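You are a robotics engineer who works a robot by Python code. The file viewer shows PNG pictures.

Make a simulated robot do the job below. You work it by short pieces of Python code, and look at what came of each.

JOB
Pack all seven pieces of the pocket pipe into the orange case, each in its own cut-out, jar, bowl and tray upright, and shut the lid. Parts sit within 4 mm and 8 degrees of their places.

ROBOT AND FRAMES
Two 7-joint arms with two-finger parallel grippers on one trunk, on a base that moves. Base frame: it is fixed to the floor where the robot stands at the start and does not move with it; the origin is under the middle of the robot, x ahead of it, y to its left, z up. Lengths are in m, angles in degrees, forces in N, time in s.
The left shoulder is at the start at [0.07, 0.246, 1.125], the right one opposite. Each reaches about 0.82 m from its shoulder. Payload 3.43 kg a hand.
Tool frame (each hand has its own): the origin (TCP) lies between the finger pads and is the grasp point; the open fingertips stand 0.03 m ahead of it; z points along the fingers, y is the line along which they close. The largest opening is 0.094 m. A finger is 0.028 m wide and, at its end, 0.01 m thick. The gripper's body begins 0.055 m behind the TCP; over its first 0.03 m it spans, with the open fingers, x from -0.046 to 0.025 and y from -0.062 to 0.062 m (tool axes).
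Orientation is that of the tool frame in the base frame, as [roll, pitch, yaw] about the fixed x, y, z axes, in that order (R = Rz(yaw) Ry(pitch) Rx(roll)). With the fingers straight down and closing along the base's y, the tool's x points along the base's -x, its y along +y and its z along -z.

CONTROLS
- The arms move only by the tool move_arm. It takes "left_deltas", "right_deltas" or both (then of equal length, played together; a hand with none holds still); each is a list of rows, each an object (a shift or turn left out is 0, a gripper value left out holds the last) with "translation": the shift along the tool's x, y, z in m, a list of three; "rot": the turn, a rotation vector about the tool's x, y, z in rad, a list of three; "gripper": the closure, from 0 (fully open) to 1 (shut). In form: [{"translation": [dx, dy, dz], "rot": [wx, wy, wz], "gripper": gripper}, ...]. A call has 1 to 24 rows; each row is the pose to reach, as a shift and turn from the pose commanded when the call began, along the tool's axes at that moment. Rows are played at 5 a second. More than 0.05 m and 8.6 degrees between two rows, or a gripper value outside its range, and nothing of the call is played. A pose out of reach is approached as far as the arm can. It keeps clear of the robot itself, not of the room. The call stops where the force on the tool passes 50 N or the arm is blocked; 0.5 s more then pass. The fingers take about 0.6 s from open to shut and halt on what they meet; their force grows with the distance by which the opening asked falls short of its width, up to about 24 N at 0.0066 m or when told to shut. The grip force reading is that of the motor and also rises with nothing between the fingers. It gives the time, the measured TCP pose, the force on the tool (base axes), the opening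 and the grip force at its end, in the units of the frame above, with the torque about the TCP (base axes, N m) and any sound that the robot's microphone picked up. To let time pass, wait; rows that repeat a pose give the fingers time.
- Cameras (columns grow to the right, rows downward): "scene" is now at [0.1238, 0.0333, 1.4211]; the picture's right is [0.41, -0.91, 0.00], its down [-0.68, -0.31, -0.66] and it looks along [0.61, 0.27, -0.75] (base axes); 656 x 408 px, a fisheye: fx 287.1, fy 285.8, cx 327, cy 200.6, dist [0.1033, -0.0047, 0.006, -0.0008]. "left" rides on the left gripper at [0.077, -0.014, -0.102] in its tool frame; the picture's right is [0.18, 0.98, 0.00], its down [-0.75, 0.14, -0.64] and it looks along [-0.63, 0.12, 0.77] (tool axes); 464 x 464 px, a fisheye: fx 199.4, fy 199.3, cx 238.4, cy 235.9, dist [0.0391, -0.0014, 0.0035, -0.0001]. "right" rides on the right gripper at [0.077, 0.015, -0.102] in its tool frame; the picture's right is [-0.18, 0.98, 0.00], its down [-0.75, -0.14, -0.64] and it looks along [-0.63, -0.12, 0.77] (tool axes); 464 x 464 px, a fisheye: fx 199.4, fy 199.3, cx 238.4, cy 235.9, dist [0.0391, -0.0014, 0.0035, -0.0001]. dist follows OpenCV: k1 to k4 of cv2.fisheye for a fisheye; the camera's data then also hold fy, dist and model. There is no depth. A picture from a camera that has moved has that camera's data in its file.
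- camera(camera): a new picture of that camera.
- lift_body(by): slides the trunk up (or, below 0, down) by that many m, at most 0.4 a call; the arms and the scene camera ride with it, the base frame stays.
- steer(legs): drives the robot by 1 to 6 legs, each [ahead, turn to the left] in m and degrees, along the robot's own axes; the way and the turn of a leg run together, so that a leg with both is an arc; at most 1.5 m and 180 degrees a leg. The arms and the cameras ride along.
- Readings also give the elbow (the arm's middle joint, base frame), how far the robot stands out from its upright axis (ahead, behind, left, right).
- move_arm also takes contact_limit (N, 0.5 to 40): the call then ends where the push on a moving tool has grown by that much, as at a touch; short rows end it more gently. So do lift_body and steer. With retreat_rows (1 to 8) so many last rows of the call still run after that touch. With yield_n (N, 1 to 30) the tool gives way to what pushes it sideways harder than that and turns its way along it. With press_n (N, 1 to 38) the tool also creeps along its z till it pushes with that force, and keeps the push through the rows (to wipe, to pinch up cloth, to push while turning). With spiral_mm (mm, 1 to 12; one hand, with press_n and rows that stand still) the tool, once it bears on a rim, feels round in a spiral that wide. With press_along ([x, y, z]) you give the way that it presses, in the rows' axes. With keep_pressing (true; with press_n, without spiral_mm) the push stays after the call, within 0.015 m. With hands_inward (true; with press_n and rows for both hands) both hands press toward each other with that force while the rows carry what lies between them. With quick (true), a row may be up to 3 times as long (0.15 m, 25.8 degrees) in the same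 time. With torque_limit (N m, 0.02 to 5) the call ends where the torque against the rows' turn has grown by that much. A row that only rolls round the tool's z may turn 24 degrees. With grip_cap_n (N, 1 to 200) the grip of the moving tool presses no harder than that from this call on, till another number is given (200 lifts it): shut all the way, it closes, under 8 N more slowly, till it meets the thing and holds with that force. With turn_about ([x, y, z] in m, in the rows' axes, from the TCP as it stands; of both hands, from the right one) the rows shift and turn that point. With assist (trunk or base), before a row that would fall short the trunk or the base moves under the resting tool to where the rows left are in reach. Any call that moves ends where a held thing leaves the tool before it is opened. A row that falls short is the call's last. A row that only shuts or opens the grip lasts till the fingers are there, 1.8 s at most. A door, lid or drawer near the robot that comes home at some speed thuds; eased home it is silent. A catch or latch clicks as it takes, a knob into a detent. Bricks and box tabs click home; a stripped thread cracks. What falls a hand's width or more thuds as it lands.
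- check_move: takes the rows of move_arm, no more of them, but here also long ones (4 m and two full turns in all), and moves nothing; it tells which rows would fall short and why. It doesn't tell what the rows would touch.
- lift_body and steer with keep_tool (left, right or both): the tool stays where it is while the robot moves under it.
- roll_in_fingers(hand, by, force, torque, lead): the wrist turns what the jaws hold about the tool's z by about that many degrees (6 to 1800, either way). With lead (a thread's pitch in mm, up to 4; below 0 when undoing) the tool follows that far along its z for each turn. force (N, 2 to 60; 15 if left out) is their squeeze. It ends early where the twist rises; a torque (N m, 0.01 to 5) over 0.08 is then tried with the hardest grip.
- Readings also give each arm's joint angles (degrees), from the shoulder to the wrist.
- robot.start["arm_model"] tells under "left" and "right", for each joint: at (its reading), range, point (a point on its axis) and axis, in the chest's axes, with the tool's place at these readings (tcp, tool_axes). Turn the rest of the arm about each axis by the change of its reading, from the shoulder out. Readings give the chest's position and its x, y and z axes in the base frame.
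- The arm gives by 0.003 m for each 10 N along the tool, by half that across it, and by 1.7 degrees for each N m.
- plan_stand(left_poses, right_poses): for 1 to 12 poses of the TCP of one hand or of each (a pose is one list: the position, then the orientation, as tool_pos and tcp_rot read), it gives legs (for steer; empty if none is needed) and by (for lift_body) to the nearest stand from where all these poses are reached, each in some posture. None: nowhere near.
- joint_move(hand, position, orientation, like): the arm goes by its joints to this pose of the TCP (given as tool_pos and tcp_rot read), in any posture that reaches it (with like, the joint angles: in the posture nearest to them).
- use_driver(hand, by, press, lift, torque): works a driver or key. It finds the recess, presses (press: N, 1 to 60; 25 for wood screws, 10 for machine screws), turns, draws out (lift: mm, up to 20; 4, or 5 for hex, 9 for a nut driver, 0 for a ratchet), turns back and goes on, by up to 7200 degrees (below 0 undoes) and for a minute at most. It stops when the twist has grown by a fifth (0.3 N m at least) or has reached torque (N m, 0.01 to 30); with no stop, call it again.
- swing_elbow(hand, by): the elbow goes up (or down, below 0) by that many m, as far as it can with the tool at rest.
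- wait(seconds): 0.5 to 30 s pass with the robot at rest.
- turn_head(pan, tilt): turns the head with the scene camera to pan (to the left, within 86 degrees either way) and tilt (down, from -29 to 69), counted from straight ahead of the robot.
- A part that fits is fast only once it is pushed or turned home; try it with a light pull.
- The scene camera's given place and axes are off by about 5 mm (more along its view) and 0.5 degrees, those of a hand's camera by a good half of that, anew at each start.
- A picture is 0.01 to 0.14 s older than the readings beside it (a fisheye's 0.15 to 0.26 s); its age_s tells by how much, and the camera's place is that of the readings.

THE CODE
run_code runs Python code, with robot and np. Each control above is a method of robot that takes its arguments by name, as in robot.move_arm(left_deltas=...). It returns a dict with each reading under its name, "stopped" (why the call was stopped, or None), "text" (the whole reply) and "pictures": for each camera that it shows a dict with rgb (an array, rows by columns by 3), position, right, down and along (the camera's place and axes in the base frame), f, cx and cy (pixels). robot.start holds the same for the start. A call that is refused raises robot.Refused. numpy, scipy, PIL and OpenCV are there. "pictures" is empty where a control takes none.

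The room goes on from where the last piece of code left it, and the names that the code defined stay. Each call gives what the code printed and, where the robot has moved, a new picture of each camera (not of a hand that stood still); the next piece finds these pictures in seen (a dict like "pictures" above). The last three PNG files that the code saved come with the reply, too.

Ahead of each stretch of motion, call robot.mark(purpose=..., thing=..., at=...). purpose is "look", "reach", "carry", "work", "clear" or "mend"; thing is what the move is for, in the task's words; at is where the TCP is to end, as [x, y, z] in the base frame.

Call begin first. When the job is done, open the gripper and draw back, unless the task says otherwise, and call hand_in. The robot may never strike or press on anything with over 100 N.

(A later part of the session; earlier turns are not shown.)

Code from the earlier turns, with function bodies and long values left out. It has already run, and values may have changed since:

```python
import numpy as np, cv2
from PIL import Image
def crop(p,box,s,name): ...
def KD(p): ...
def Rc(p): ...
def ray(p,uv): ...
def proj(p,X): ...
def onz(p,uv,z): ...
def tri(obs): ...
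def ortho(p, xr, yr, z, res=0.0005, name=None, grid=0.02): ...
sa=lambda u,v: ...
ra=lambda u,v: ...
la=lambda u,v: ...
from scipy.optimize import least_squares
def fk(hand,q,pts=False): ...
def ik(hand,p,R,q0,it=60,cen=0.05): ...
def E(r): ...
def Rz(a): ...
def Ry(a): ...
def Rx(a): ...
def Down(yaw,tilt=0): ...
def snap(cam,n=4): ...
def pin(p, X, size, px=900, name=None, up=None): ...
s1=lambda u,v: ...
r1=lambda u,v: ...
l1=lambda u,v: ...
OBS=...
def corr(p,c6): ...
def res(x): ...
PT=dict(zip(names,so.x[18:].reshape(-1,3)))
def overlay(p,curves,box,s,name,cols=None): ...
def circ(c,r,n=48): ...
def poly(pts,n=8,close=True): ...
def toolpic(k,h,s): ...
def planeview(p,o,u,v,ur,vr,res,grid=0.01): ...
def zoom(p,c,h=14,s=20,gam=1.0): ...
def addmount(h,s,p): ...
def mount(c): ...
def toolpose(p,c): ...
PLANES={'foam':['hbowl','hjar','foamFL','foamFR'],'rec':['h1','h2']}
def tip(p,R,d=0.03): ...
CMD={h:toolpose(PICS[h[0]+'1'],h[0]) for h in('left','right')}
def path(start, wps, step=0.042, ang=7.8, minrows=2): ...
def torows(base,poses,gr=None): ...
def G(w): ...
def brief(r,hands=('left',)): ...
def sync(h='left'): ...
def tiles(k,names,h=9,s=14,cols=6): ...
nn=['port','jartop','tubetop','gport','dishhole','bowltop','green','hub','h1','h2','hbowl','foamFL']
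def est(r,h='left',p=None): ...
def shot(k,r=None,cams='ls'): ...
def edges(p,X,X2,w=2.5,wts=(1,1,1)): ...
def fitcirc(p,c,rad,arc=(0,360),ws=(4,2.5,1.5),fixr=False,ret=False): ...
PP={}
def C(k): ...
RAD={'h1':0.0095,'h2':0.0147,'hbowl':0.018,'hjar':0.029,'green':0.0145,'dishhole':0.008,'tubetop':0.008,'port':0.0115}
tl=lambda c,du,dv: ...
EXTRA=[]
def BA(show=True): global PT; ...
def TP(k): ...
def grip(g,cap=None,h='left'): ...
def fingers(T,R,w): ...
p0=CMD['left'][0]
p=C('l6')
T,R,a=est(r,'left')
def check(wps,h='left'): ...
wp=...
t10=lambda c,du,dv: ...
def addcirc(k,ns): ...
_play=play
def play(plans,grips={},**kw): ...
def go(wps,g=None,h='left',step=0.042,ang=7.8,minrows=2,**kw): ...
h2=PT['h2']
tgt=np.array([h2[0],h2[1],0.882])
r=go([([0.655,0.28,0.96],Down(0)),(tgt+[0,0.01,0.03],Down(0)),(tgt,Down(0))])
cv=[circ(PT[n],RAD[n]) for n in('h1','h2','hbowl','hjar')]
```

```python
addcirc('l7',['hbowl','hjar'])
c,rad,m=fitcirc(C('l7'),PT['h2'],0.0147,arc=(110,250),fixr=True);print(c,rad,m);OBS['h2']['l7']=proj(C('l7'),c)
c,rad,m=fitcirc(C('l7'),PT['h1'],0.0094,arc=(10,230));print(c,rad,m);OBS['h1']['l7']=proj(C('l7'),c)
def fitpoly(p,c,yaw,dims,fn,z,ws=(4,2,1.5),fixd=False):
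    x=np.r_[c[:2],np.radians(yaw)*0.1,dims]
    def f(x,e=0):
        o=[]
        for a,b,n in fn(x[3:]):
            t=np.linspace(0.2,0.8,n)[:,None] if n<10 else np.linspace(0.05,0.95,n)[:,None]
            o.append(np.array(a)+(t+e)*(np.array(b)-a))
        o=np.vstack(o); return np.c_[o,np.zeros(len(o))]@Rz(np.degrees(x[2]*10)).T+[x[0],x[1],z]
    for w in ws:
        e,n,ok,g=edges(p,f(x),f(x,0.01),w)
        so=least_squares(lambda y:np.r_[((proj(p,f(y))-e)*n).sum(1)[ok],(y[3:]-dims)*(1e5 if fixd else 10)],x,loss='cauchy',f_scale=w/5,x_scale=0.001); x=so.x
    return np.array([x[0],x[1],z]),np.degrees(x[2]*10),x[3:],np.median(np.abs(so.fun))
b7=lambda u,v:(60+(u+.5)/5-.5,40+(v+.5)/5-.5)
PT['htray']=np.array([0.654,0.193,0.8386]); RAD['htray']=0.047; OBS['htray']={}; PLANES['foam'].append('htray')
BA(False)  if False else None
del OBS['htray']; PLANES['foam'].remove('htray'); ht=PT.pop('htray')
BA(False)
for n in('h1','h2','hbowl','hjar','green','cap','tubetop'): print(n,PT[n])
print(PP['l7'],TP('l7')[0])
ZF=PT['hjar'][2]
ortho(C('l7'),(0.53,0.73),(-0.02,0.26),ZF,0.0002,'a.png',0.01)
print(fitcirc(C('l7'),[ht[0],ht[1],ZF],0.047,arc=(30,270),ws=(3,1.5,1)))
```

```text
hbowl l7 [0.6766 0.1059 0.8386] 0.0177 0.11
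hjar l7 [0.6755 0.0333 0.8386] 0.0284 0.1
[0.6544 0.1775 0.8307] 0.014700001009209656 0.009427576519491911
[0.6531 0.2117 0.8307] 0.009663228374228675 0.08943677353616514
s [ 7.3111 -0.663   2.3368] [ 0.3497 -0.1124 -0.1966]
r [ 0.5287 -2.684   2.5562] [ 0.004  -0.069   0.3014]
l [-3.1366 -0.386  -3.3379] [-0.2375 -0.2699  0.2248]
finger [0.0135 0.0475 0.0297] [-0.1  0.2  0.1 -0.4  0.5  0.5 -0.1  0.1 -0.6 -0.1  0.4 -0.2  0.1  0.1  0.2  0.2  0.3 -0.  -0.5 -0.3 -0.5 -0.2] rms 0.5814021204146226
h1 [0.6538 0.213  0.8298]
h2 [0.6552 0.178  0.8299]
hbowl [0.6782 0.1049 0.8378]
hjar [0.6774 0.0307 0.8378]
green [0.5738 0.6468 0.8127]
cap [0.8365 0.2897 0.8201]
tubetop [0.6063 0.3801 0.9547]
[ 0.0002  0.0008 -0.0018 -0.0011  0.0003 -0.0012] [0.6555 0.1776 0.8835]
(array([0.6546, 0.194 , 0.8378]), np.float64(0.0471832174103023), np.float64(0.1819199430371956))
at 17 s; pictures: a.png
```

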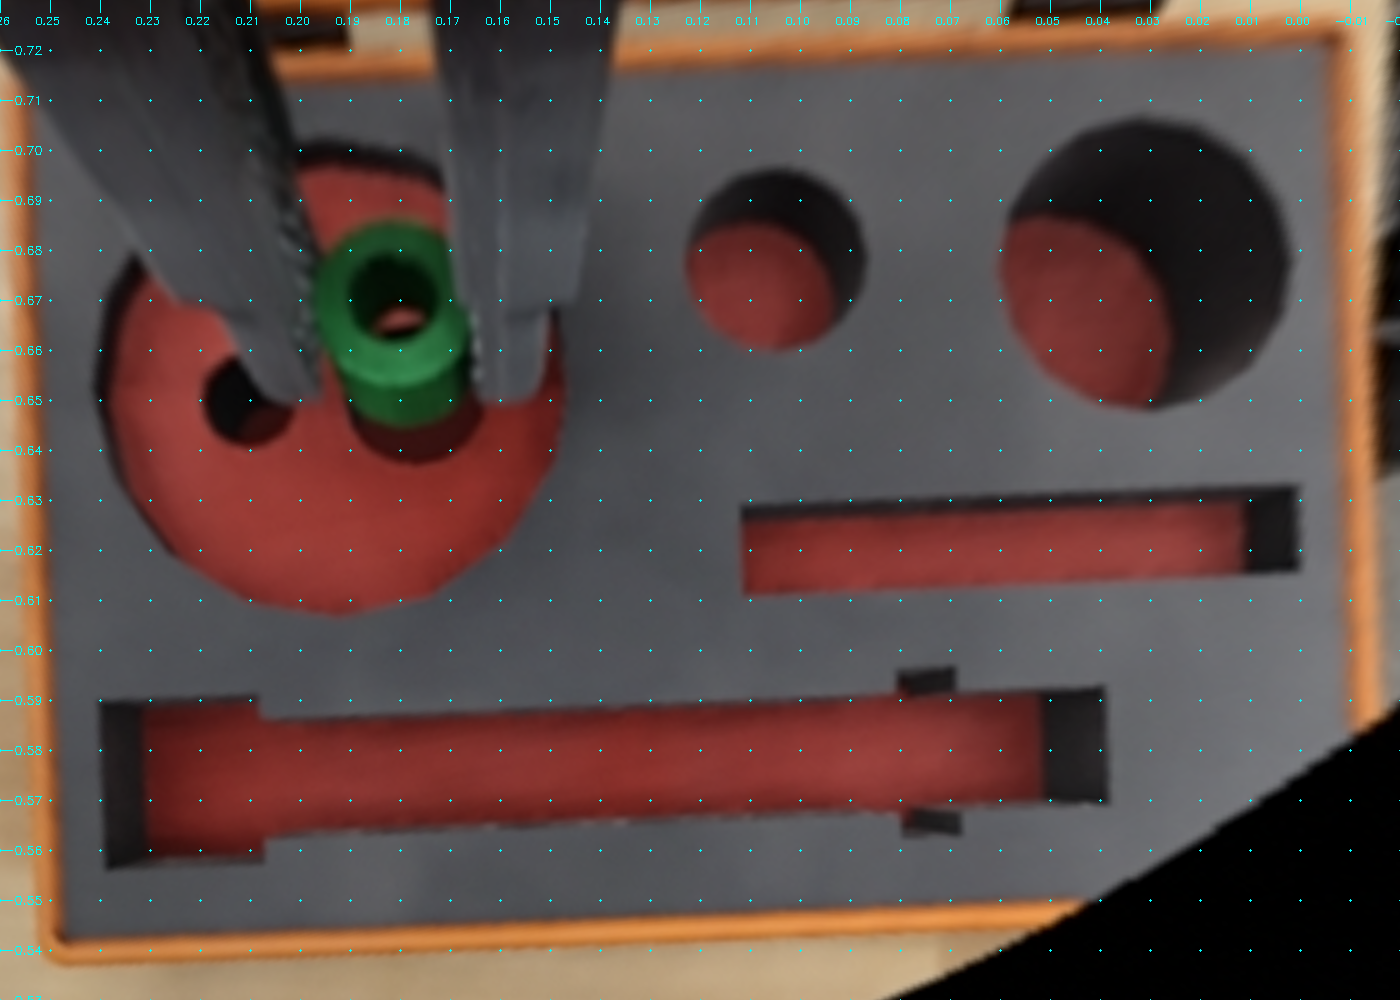

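```python
robot.mark(purpose='carry',thing='green grommet',at=[0.6552,0.178,0.8615])
r=go([(CMD['left'][0]+[0.0002,0.0002,-0.022],Down(0))],step=0.02,contact_limit=4)
shot('8',r,'ls')
overlay(C('l8'),[circ(PT[n],RAD[n]) for n in('h1','h2','hbowl')],(130,140,330,270),6,'b.png');
```

```text
2 rows: every row is in reach
left t 18.4 stop stopped in row 3 (left hand): the force on the tool changed by as much as was asked; the commanded pose now lies on the row's line, as far along as the tool got pos [0.6563, 0.179, 0.8622] rot [180.0, 0.0, -179.9] F [-0.8, 0.1, -0.1] T [0.02, 0.01, 0.0] w 0.0271 gf 11.5 
    q [145.3, -14.1, 11.2, 117.0, 18.9, -30.8, 26.9] elb [0.4911, 0.242, 1.3381] chest [0.209, 0.1249, 1.1249]
    cam-based [0.6546 0.1784 0.862 ] minus cmd [-0.6  0.   2. ] [0.07 0.02 0.1 ]
time: 18.4
left_tool_pos: [0.6563, 0.179, 0.8622]
left_tcp_rot: [180.0, 0.0, -179.9]
left_force: [-0.8, 0.1, -0.1]
left_torque: [0.02, 0.01, 0.0]
left_width: 0.0271
left_grasp_force: 11.5
left_joint angles: [145.3, -14.1, 11.2, 117.0, 18.9, -30.8, 26.9]
left_elbow: [0.4911, 0.242, 1.3381]
right_tool_pos: [0.6404, -0.201, 0.991]
right_tcp_rot: [179.9, 0.0, 168.5]
right_force: [0.3, -0.6, 0.7]
right
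NOTE stopped in row 3 (left hand) the force on the tool changed by as much as was asked; the commanded pose now lies on the row's line, as far along as the tool got
at 18 s; pictures: scene, left, b.png
```

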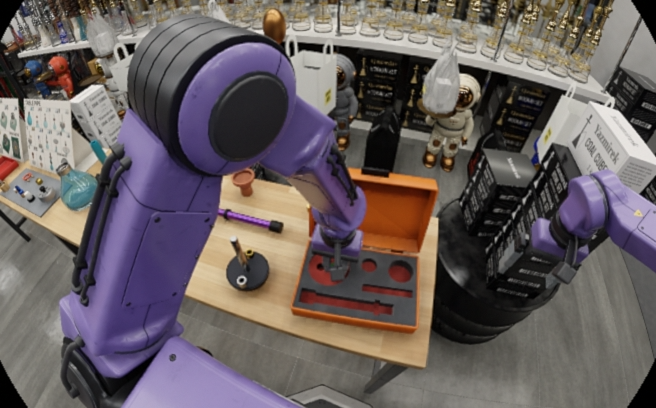

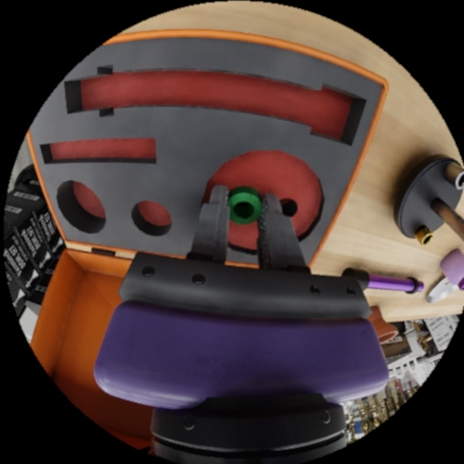

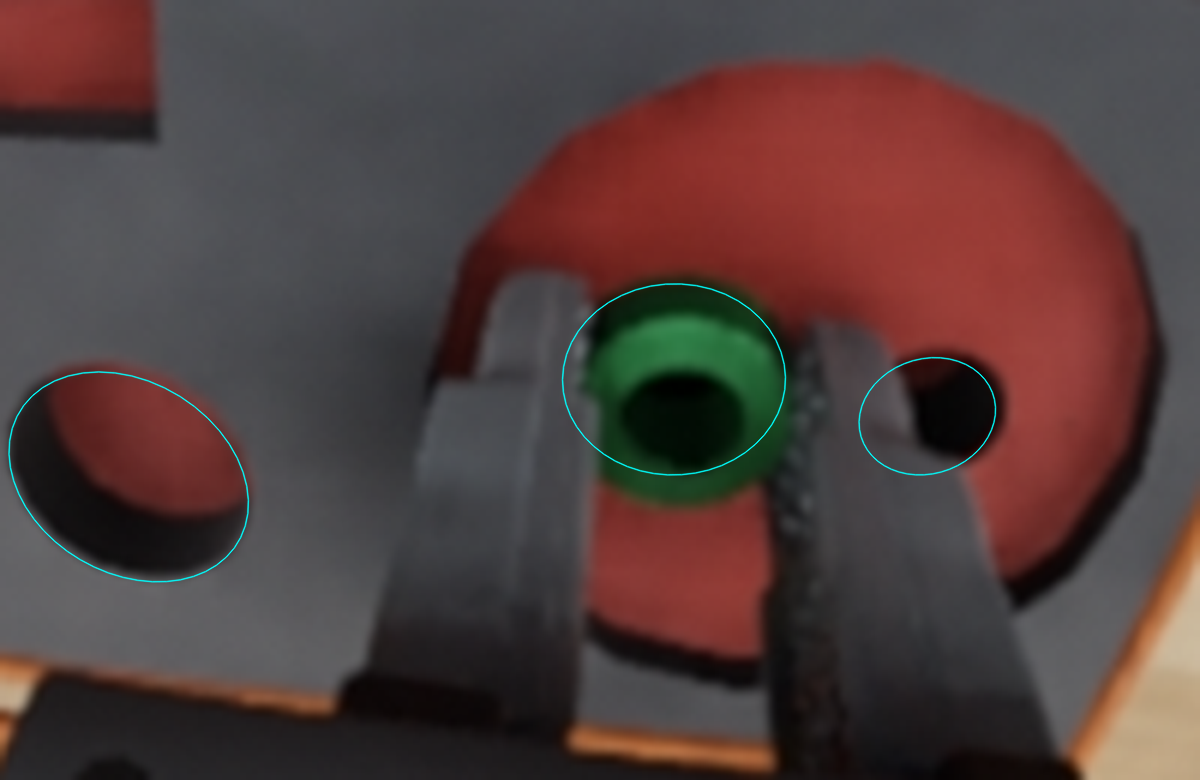

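```python
def boxpts(x,y,z,d=0.007):
    g=[np.linspace(a,b,max(2,int(abs(b-a)/d)+1)) for a,b in(x,y,z)]
    X=np.stack(np.meshgrid(*g,indexing='ij'),-1); m=np.ones(X.shape[:3],bool); m[1:-1,1:-1,1:-1]=False; return X[m]
def handpts(w):
    parts={}
    f=[]
    for s in(-1,1):
        f+=[boxpts((-.0135,.0135),(s*w/2,s*(w/2+.01)),(.008,.03)),boxpts((-.014,.014),(s*w/2,s*(w/2+.016)),(-.055,.008))]
    parts['finger']=(np.vstack(f),0)
    hy=max(0.057,w/2+0.016)
    parts['body']=(np.vstack([boxpts((-.046,.025),(-hy,hy),(-.085,-.055)),boxpts((-.046,.03),(-.057,.057),(-.118,-.085))]),0)
    parts['wrist']=(np.array([[0,0,-0.19]]),0.066); parts['neck']=(np.array([[0,0,-0.135]]),0.043)
    parts['cam']=(np.array([[0.086,-0.016,-0.112]]),0.028)
    return parts
ZT=0.798; CY=2.15; HINGE=np.array([0.7255,0.125,0.838])
def sdbox(X,c,R,h):
    q=np.abs((X-c)@R)-h; return np.linalg.norm(np.maximum(q,0),axis=1)+np.minimum(q.max(1),0)
def sdcyl(X,xy,rad,z0,z1):
    q=np.c_[np.linalg.norm(X[:,:2]-xy,axis=1)-rad,np.abs(X[:,2]-(z0+z1)/2)-(z1-z0)/2]; return np.linalg.norm(np.maximum(q,0),axis=1)+np.minimum(q.max(1),0)
def lidR(a): return Rz(CY)@Ry(a)
def sdlid(X,a=104.5):
    R=lidR(a); f=lambda c,h: sdbox(X,HINGE+R@np.array(c),R,np.array(h))
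    return np.min([f([-0.092,0,0.047],[0.089,0.135,0.002]),f([-0.092,0.133,0.025],[0.089,0.002,0.024]),f([-0.092,-0.133,0.025],[0.089,0.002,0.024]),f([-0.179,0,0.025],[0.002,0.135,0.024]),f([-0.005,0,0.025],[0.002,0.135,0.024]),f([-0.189,0,0.022],[0.009,0.03,0.006])],0)
OB={'lid':sdlid,'table':lambda X:X[:,2]-ZT,'case':lambda X:sdbox(X,HINGE+Rz(CY)@[-0.092,0,-0.02],Rz(CY),np.array([0.089,0.135,0.02])),
'post':lambda X:sdcyl(X,[0.6063,0.380],0.009,ZT,0.956),'disc':lambda X:sdcyl(X,[0.6063,0.380],0.055,ZT,0.846),
'bowl':lambda X:sdcyl(X,[0.864,0.496],0.035,ZT,0.869),'jar':lambda X:sdcyl(X,[0.695,0.60],0.035,ZT,0.864),'stem':lambda X:sdbox(X,np.array([0.762,0.446,0.812]),Rz(-2.5),np.array([0.015,0.1,0.015]))}
def clear(poses,w,extra=None,top=4):
    parts=handpts(w); res={}
    if extra is not None: parts['held']=extra
    for i,(T,R) in enumerate(poses):
        for pn,(X,rad) in parts.items():
            W=X@R.T+T
            for on,f in OB.items():
                if pn in('finger','held') and on in('table',): continue
                d=f(W).min()-rad
                if d<res.get((pn,on),(9,))[0]: res[(pn,on)]=(d,i)
    return [(k[0]+'-'+k[1],round(v[0]*1000),v[1]) for k,v in sorted(res.items(),key=lambda kv:kv[1][0])[:top]]
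for y in(60,75,90,105):
    for t in(-25,-30,-35): R=Down(y,t); print('cap',y,t,clear([(tip([0.8365,0.285,0.813],R),R)],0.035,top=2),' | put',y+15,clear([(tip([0.654,0.208,0.838],Down(y+15,t)),Down(y+15,t))],0.025,top=3)[1:])
for y in(-90,-110):
    for t in(20,25,30): R=Down(y,t); print('cap',y,t,clear([(tip([0.8365,0.285,0.813],R),R)],0.035,top=2))
for t in(-40,-45,-50,-55):
    for s in(0.02,0.03,0.04):
        R=Down(65,t); print('rod',t,s,clear([(tip(np.array([0.847,0.238,0.809])-s*np.array([.42,.91,0]),R),R)],0.03,top=3))
def lidcurves(a):
    R=lidR(a); return [HINGE+poly([[-0.003,0.135,z],[-0.181,0.135,z],[-0.181,-0.135,z],[-0.003,-0.135,z]])@R.T for z in(0.001,0.049)]
overlay(C('s3'),lidcurves(104.5),(280,150,450,345),5,'a.png');overlay(C('l2'),lidcurves(104.5),(10,150,170,290),6,'b.png');
```

```text
cap 60 -25 [('cam-lid', 5, 0), ('finger-lid', 47, 0)]  | put 75 [('body-lid', 9, 0), ('wrist-lid', 33, 0)]
cap 60 -30 [('cam-lid', 13, 0), ('finger-lid', 48, 0)]  | put 75 [('body-lid', 9, 0), ('wrist-lid', 34, 0)]
cap 60 -35 [('cam-lid', 24, 0), ('finger-lid', 48, 0)]  | put 75 [('body-lid', 8, 0), ('finger-lid', 36, 0)]
cap 75 -25 [('cam-lid', 11, 0), ('finger-lid', 42, 0)]  | put 90 [('body-lid', 27, 0), ('finger-lid', 42, 0)]
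cap 75 -30 [('cam-lid', 17, 0), ('finger-lid', 44, 0)]  | put 90 [('body-lid', 27, 0), ('wrist-post', 34, 0)]
cap 75 -35 [('cam-lid', 26, 0), ('body-stem', 42, 0)]  | put 90 [('wrist-post', 18, 0), ('body-lid', 26, 0)]
cap 90 -25 [('cam-lid', 16, 0), ('body-lid', 36, 0)]  | put 105 [('body-lid', 40, 0), ('finger-lid', 45, 0)]
cap 90 -30 [('cam-lid', 19, 0), ('body-stem', 37, 0)]  | put 105 [('wrist-post', 28, 0), ('body-lid', 40, 0)]
cap 90 -35 [('cam-lid', 27, 0), ('body-stem', 30, 0)]  | put 105 [('wrist-post', 10, 0), ('neck-post', 34, 0)]
cap 105 -25 [('cam-lid', 21, 0), ('body-lid', 21, 0)]  | put 120 [('finger-lid', 45, 0), ('body-lid', 47, 0)]
cap 105 -30 [('cam-lid', 21, 0), ('body-lid', 28, 0)]  | put 120 [('wrist-post', 33, 0), ('finger-lid', 45, 0)]
cap 105 -35 [('cam-lid', 26, 0), ('body-stem', 29, 0)]  | put 120 [('wrist-post', 17, 0), ('neck-post', 40, 0)]
cap -90 20 [('body-lid', 8, 0), ('finger-lid', 35, 0)]
cap -90 25 [('body-lid', 17, 0), ('cam-bowl', 34, 0)]
cap -90 30 [('cam-bowl', 22, 0), ('body-lid', 25, 0)]
cap -110 20 [('body-lid', 23, 0), ('wrist-lid', 40, 0)]
cap -110 25 [('cam-bowl', 27, 0), ('body-lid', 31, 0)]
cap -110 30 [('cam-bowl', 14, 0), ('body-lid', 40, 0)]
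rod -40 0.02 [('body-lid', 22, 0), ('cam-lid', 27, 0), ('finger-lid', 39, 0)]
rod -40 0.03 [('body-lid', 14, 0), ('cam-lid', 23, 0), ('finger-lid', 35, 0)]
rod -40 0.04 [('body-lid', 9, 0), ('cam-lid', 18, 0), ('finger-lid', 31, 0)]
rod -45 0.02 [('body-lid', 29, 0), ('cam-lid', 34, 0), ('body-table', 39, 0)]
rod -45 0.03 [('body-lid', 20, 0), ('cam-lid', 30, 0), ('finger-lid', 36, 0)]
rod -45 0.04 [('body-lid', 13, 0), ('cam-lid', 25, 0), ('finger-lid', 32, 0)]
rod -50 0.02 [('body-table', 30, 0), ('body-lid', 36, 0), ('cam-lid', 41, 0)]
rod -50 0.03 [('body-lid', 26, 0), ('body-table', 30, 0), ('cam-lid', 37, 0)]
rod -50 0.04 [('body-lid', 18, 0), ('body-table', 30, 0), ('cam-lid', 32, 0)]
rod -55 0.02 [('body-table', 22, 0), ('body-lid', 42, 0), ('finger-lid', 43, 0)]
rod -55 0.03 [('body-table', 22, 0), ('body-lid', 33, 0), ('finger-lid', 38, 0)]
rod -55 0.04 [('body-table', 22, 0), ('body-lid', 24, 0), ('finger-lid', 34, 0)]
at 18 s; pictures: a.png, b.png
```

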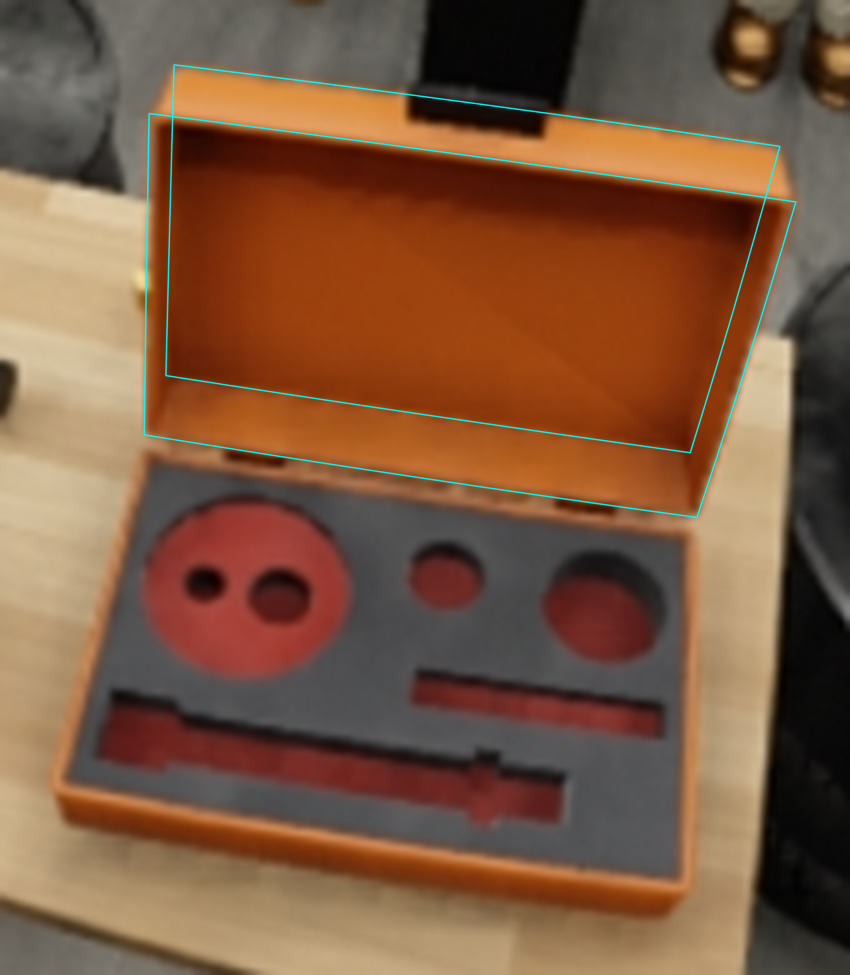

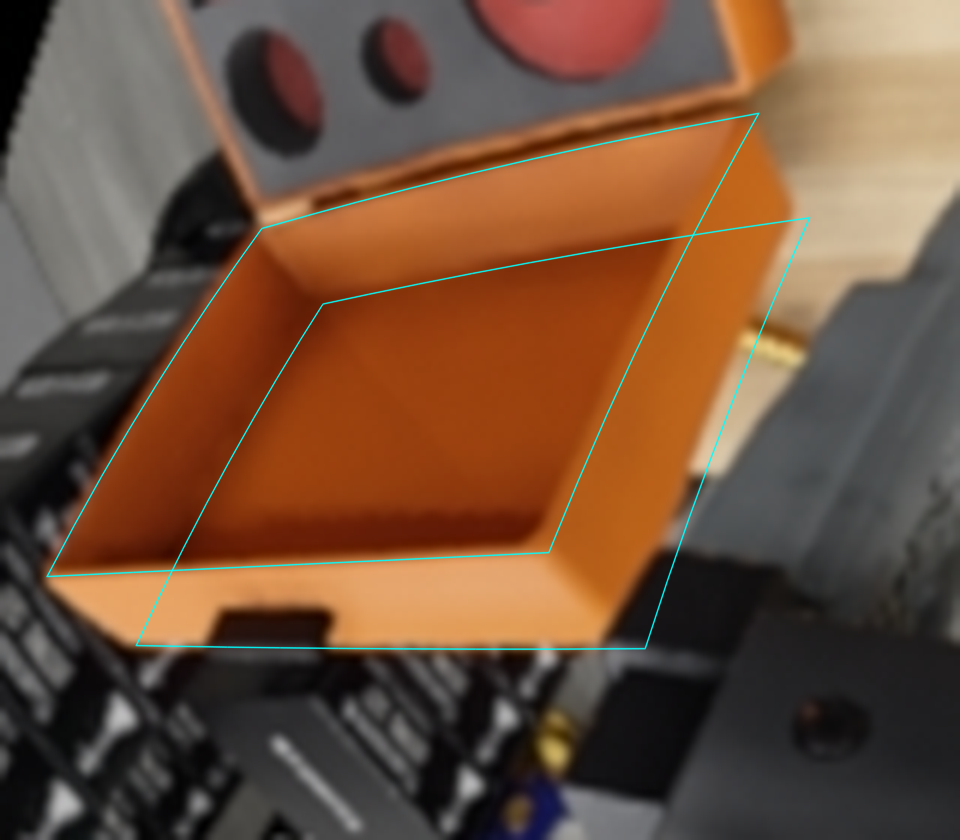

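```python
T,R,a=est(r,'left'); print(a); CMD['left']=(np.array([0.6552,0.1784,np.mean(a,0)[2]]),Down(0))
def W(p,yaw,t=0): R=Down(yaw,t); return (tip(p,R),R)
Rcap=Down(92,-28)
wp=[W([0.655,0.181,0.875],10,-2),W([0.665,0.24,0.925],55,-18),W([0.715,0.325,0.93],85,-28),W([0.80,0.325,0.895],92,-28),W([0.8365,0.289,0.845],92,-28)]
ps=path(CMD['left'],wp); print(len(ps),clear(ps,0.034,top=6)); check(wp)
def simq(ps,r,h='left'):
    q=r[h+'_joint angles']; Ca=np.array(r['chest axes']).T
    for p,R in ps:
        q,e,m=ik(h,Ca.T@(p-r['chest position']),Ca.T@R,q,it=14,cen=0.01); print(q.round(0),round(e,3),(Ca@fk(h,q,True)[2][3][0]+r['chest position']).round(2))
simq(ps,r)
```

```text
(array([0.6546, 0.1784, 0.862 ]), array([0.6563, 0.179 , 0.8622]), array([0.6553, 0.1787, 0.8621]))
18 [('finger-case', 9, 0), ('body-lid', 11, 7), ('cam-lid', 16, 17), ('finger-lid', 33, 17), ('finger-stem', 49, 15), ('body-post', 51, 10)]
18 rows: every row is in reach
[148. -13.  12. 117.  19. -34.  31.] 0.0 [0.48 0.25 1.35]
[151. -12.  12. 117.  20. -40.  38.] 0.0 [0.47 0.26 1.36]
[153.  -9.  11. 117.  21. -44.  44.] 0.0 [0.47 0.27 1.36]
[153.  -6.  10. 117.  23. -47.  50.] 0.0 [0.47 0.29 1.37]
[154.  -3.   8. 117.  24. -50.  55.] 0.0 [0.47 0.3  1.37]
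[155.  -1.   6. 117.  26. -52.  59.] 0.0 [0.47 0.32 1.37]
[155.   2.   3. 117.  28. -54.  63.] 0.0 [0.47 0.33 1.38]
[155.   5.   1. 116.  29. -56.  66.] 0.0 [0.48 0.35 1.38]
[156.   8.  -3. 117.  31. -56.  69.] 0.0 [0.48 0.36 1.37]
[156.  11.  -7. 117.  32. -56.  69.] 0.0 [0.48 0.38 1.37]
[157.  15. -12. 115.  34. -57.  70.] 0.0 [0.48 0.4  1.37]
[156.  18. -15. 112.  37. -58.  72.] 0.0 [0.48 0.42 1.36]
[152.  19. -15. 108.  40. -58.  75.] 0.0 [0.49 0.42 1.35]
[145.  19. -13.  99.  41. -59.  78.] 0.0 [0.52 0.42 1.33]
[137.  20. -10.  90.  43. -59.  80.] 0.0 [0.55 0.41 1.3 ]
[131.  19.  -7.  85.  44. -59.  81.] 0.0 [0.57 0.4  1.28]
[127.  18.  -6.  82.  44. -58.  81.] 0.0 [0.58 0.4  1.27]
[126.  18.  -5.  81.  44. -57.  81.] 0.0 [0.58 0.39 1.26]
at 18 s; pictures: scene
```

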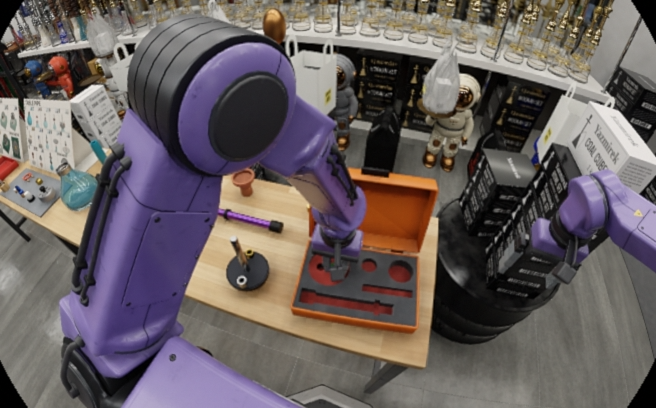

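```python
robot.mark(purpose='clear',thing='green grommet',at=CMD['left'][0].tolist())
r=grip(G(0.034))
shot('9',r,'ls')
Image.fromarray(np.hstack([overlay(C(k),[],(190,160,310,260),6,None) for k in('l8','l9')])).save('b.png')
wp=[W([0.653,0.181,0.875],10,-2),W([0.645,0.24,0.925],55,-18),W([0.705,0.33,0.93],85,-28),W([0.80,0.33,0.895],92,-28),W([0.8365,0.295,0.845],92,-28)]
ps=path(CMD['left'],wp); print(len(ps),clear(ps,0.034,top=6)); check(wp)
```

```text
left t 19.0 stop None pos [0.6564, 0.1787, 0.8622] rot [179.9, 0.0, -179.9] F [0.7, 0.0, 0.1] T [0.01, -0.01, -0.02] w 0.0339 gf 0.1 
    q [145.3, -14.1, 11.2, 117.0, 18.9, -30.9, 27.0] elb [0.4911, 0.242, 1.3381] chest [0.209, 0.1245, 1.1249]
    cam-based [0.6547 0.1781 0.862 ] minus cmd [-0.5 -0.3 -0.1] [0.12 0.03 0.11]
NOTE left_mean force [-0.43, 1.15, 0.7]
NOTE right_mean force [0.13, -0.19, -0.3]
18 [('finger-case', 9, 0), ('cam-lid', 19, 17), ('body-lid', 29, 7), ('finger-lid', 38, 17), ('body-post', 38, 9), ('finger-post', 46, 10)]
18 rows: every row is in reach
at 19 s; pictures: scene, left, b.png
```

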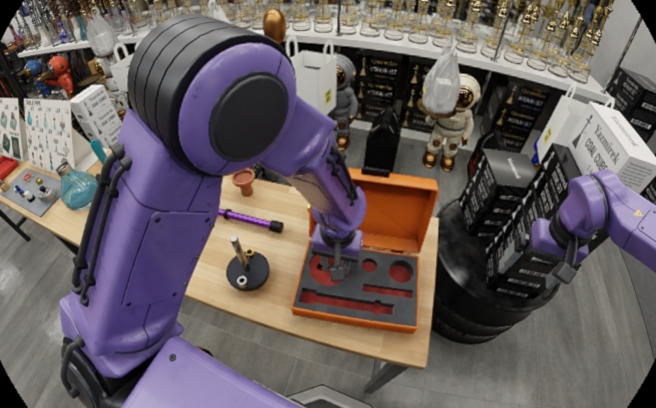

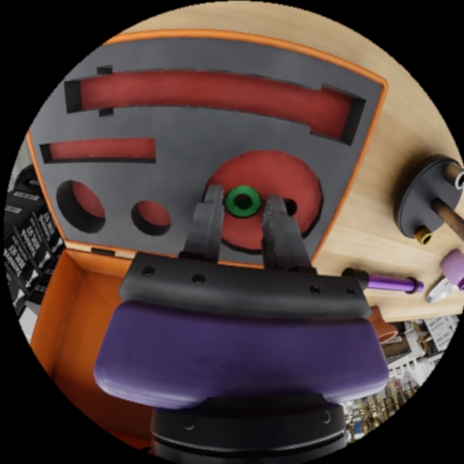

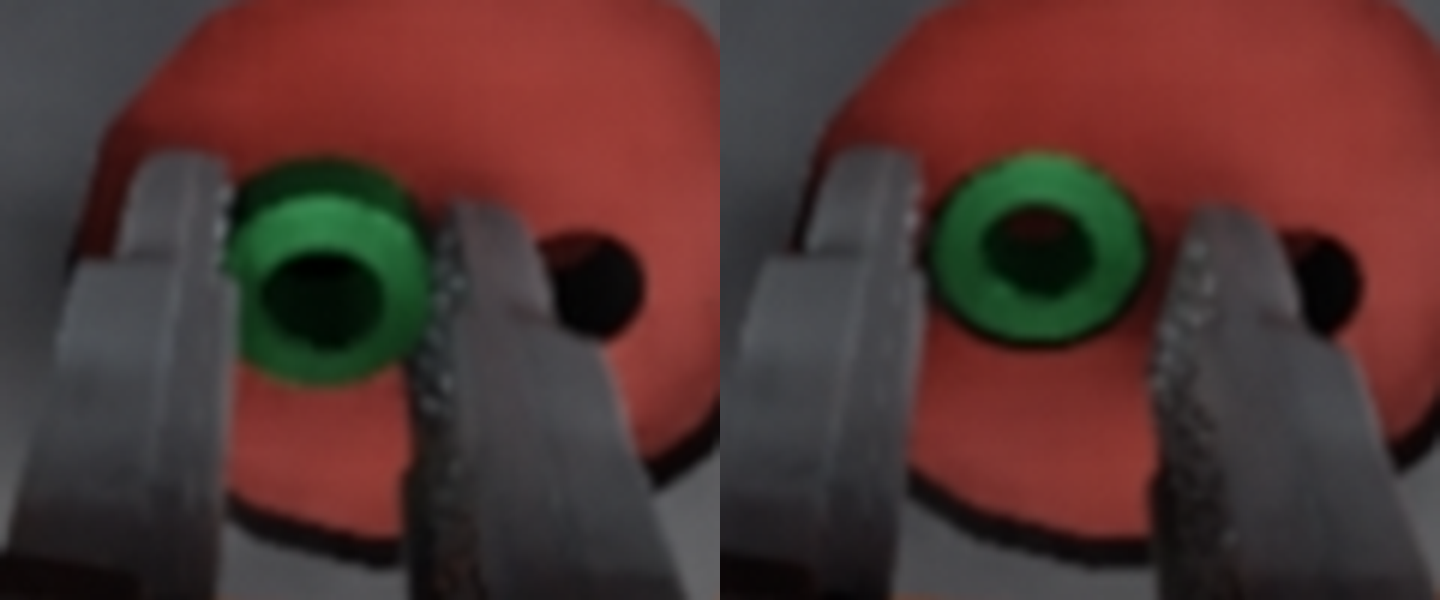

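```python
robot.mark(purpose='reach',thing='brass cap',at=tip([0.8365,0.283,0.8135],Rcap).tolist())
r=go(wp)
shot('10',r,'ls')
c=PT['cap']
overlay(C('l10'),[circ(c,0.008),circ([c[0],c[1],0.798],0.008)],(130,40,340,270),5,'b.png');
ortho(C('l10'),(0.77,0.90),(0.10,0.33),0.8045,0.0002,'a.png',0.01);
```

```text
18 rows: every row is in reach
left t 23.0 stop None pos [0.8366, 0.31, 0.8717] rot [-179.9, -28.0, -88.2] F [0.0, -0.3, -0.3] T [0.01, -0.03, 0.01] w 0.0339 gf 0.0 
    q [125.3, 15.3, -8.0, 80.4, 49.9, -59.3, 78.7] elb [0.582, 0.3823, 1.26] chest [0.2092, 0.125, 1.1247]
    cam-based [0.8368 0.3102 0.8713] minus cmd [ 0.8  1.2 -0.2] [ 0.13 -0.04 -0.17]
at 23 s; pictures: scene, left, b.png, a.png
```

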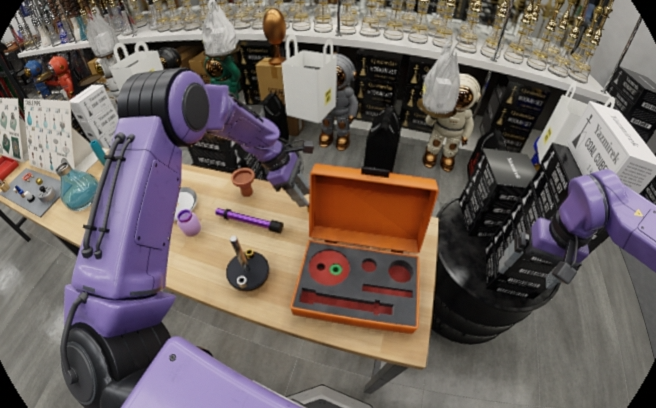

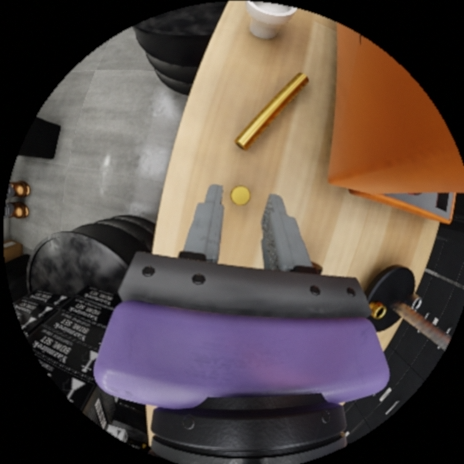

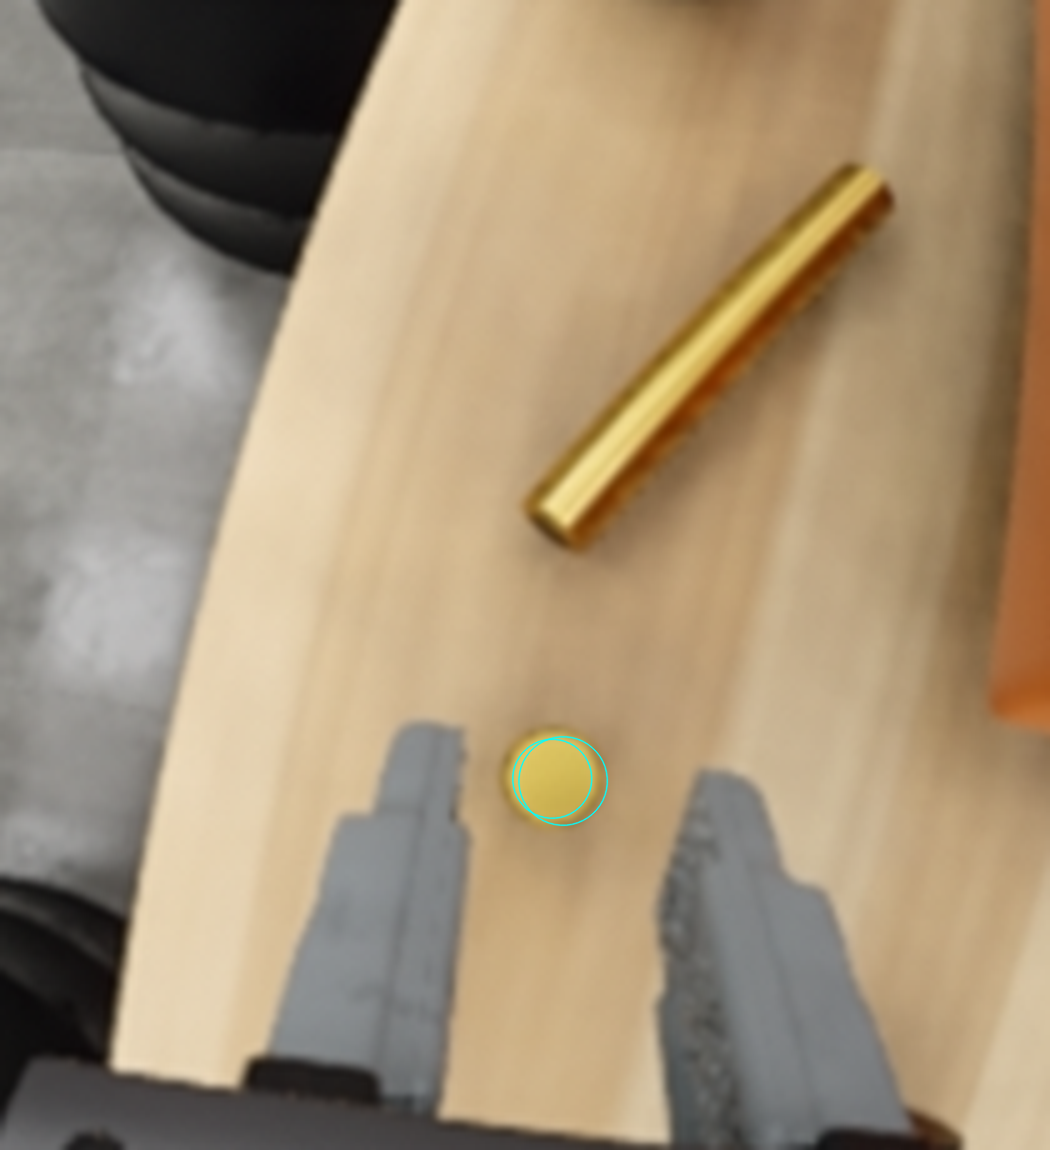

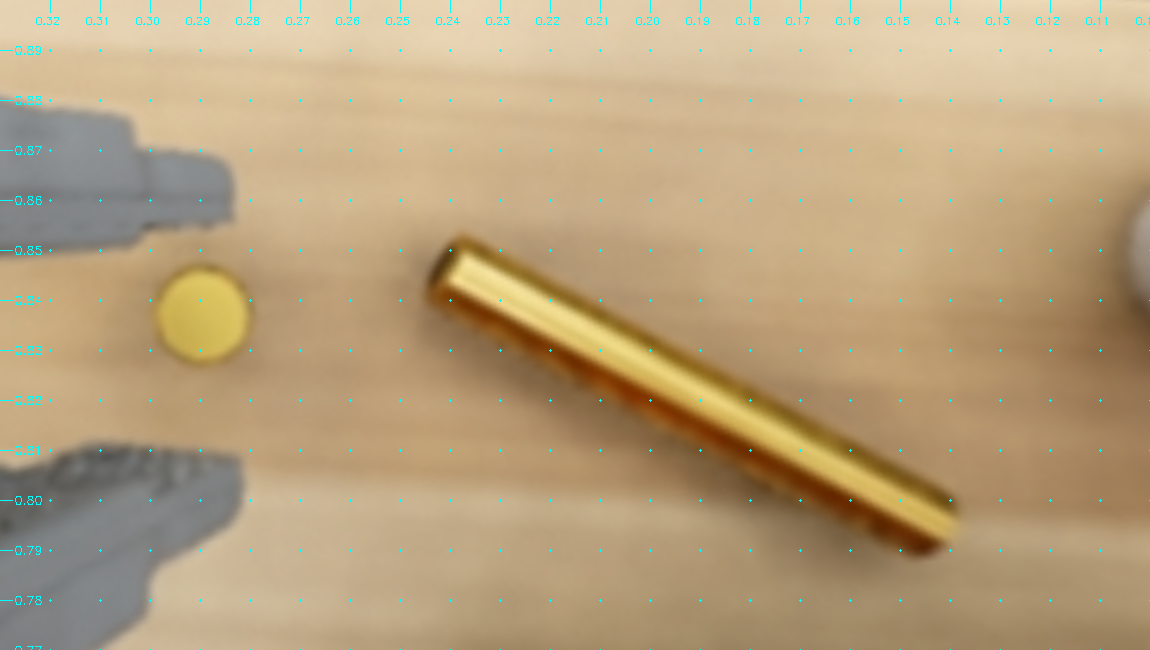

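```python
RAD['cap']=0.0085
OBS['cap']['l10']=proj(C('l10'),[0.837,0.2894,0.8045])
EXTRA.append(('h2',2,0.8315,0.001))
BA(False)
for n in('h1','h2','hbowl','hjar','cap'): print(n,PT[n])
T,R=TP('l10'); off=CMD['left'][0]-T; print(off)
c=PT['cap']
g=(tip(c+Rz(2)@[0,-0.007,-0.007],Rcap)+off,Rcap)
print(clear(path(CMD['left'],[g]),0.034))
robot.mark(purpose='reach',thing='brass cap',at=g[0].tolist())
r=go([g],step=0.025)
shot('11',r,'ls')
T,R=TP('l11')
cv=[circ(c,0.008),circ([c[0],c[1],0.798],0.008)]+fingers(T,R,r['left_width'])
overlay(C('l11'),cv,(185,150,295,260),8,'b.png');
overlay(C('s11'),cv,(260,130,350,230),9,'a.png');
```

```text
s [ 7.225  -0.9533  1.8175] [ 0.3716 -0.1068 -0.2084]
r [ 0.5267 -2.42    2.0389] [-0.0221 -0.0663  0.31  ]
l [-3.0617  0.0689 -3.7986] [-0.2572 -0.2759  0.2148]
finger [0.0135 0.0476 0.0292] [-0.1  0.2  0.1 -0.5  0.4  0.5 -0.2  0.1 -0.7 -0.1  0.4 -0.2  0.1  0.   0.2  0.2  0.3 -0.  -0.6 -0.3 -0.5 -0.2] rms 0.5796016506417908
h1 [0.6539 0.213  0.8307]
h2 [0.6553 0.178  0.8307]
hbowl [0.6784 0.1049 0.8385]
hjar [0.6775 0.0308 0.8385]
cap [0.8378 0.2895 0.8196]
[-0.0005 -0.001  -0.    ]
[('cam-lid', 16, 0), ('body-lid', 35, 2), ('finger-lid', 36, 1), ('body-stem', 39, 2)]
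3 rows: every row is in reach
left t 24.2 stop None pos [0.8377, 0.2951, 0.8389] rot [-179.8, -28.0, -88.3] F [0.3, -0.1, -1.2] T [0.03, 0.03, 0.02] w 0.0339 gf 0.0 
    q [120.3, 14.8, -5.7, 78.3, 50.2, -55.9, 76.8] elb [0.5931, 0.3793, 1.2418] chest [0.2092, 0.125, 1.1247]
    cam-based [0.8396 0.2954 0.8391] minus cmd [ 2.5 -0.3 -0.1] [ 0.13 -0.11 -0.26]
at 24 s; pictures: scene, left, b.png, a.png
```

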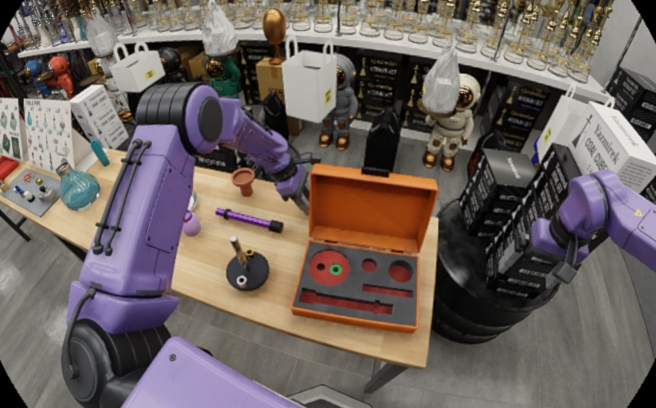

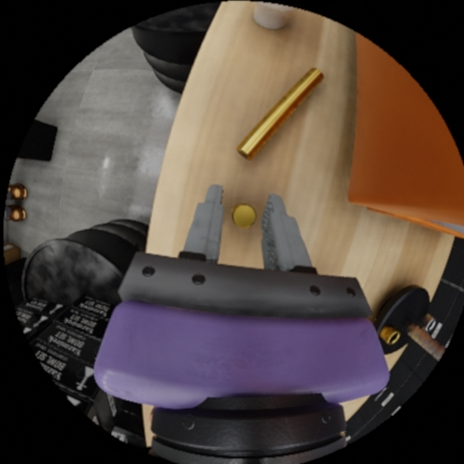

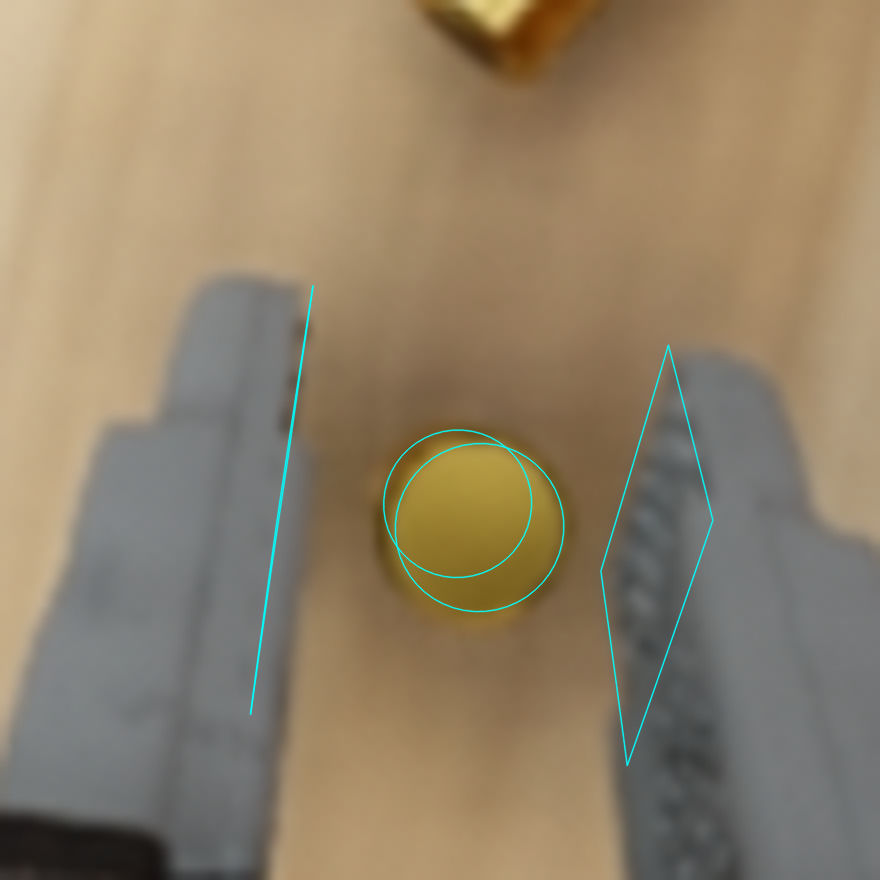

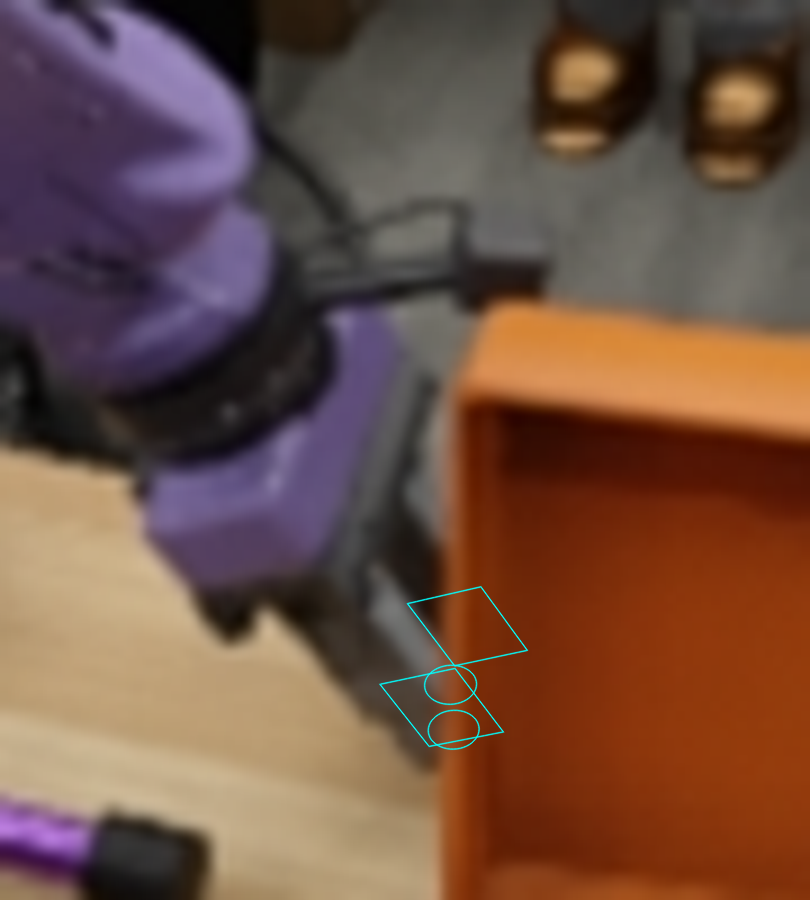

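```python
r=grip(1.0,10)
shot('12',r,'l')
T,R=TP('l12')
cv=[circ(c,0.0088)]+fingers(T,R,r['left_width'])
Image.fromarray(np.hstack([overlay(C('l12'),x,(205,170,285,255),9,None) for x in(cv,[])])).save('b.png')
```

```text
left t 25.8 stop None pos [0.838, 0.2949, 0.8393] rot [-179.8, -28.0, -88.3] F [0.2, 0.0, 0.1] T [0.0, 0.01, 0.01] w 0.017 gf 9.2 
    q [120.3, 14.8, -5.7, 78.2, 50.2, -56.0, 76.9] elb [0.5963, 0.3765, 1.2388] chest [0.2092, 0.125, 1.1247]
    cam-based [0.8398 0.2952 0.8393] minus cmd [ 2.7 -0.5  0.2] [ 0.12 -0.1  -0.27]
NOTE left_mean force [-0.04, -0.09, -0.05]
NOTE right_mean force [0.19, 0.02, 0.02]
at 26 s; pictures: scene, left, b.png
```

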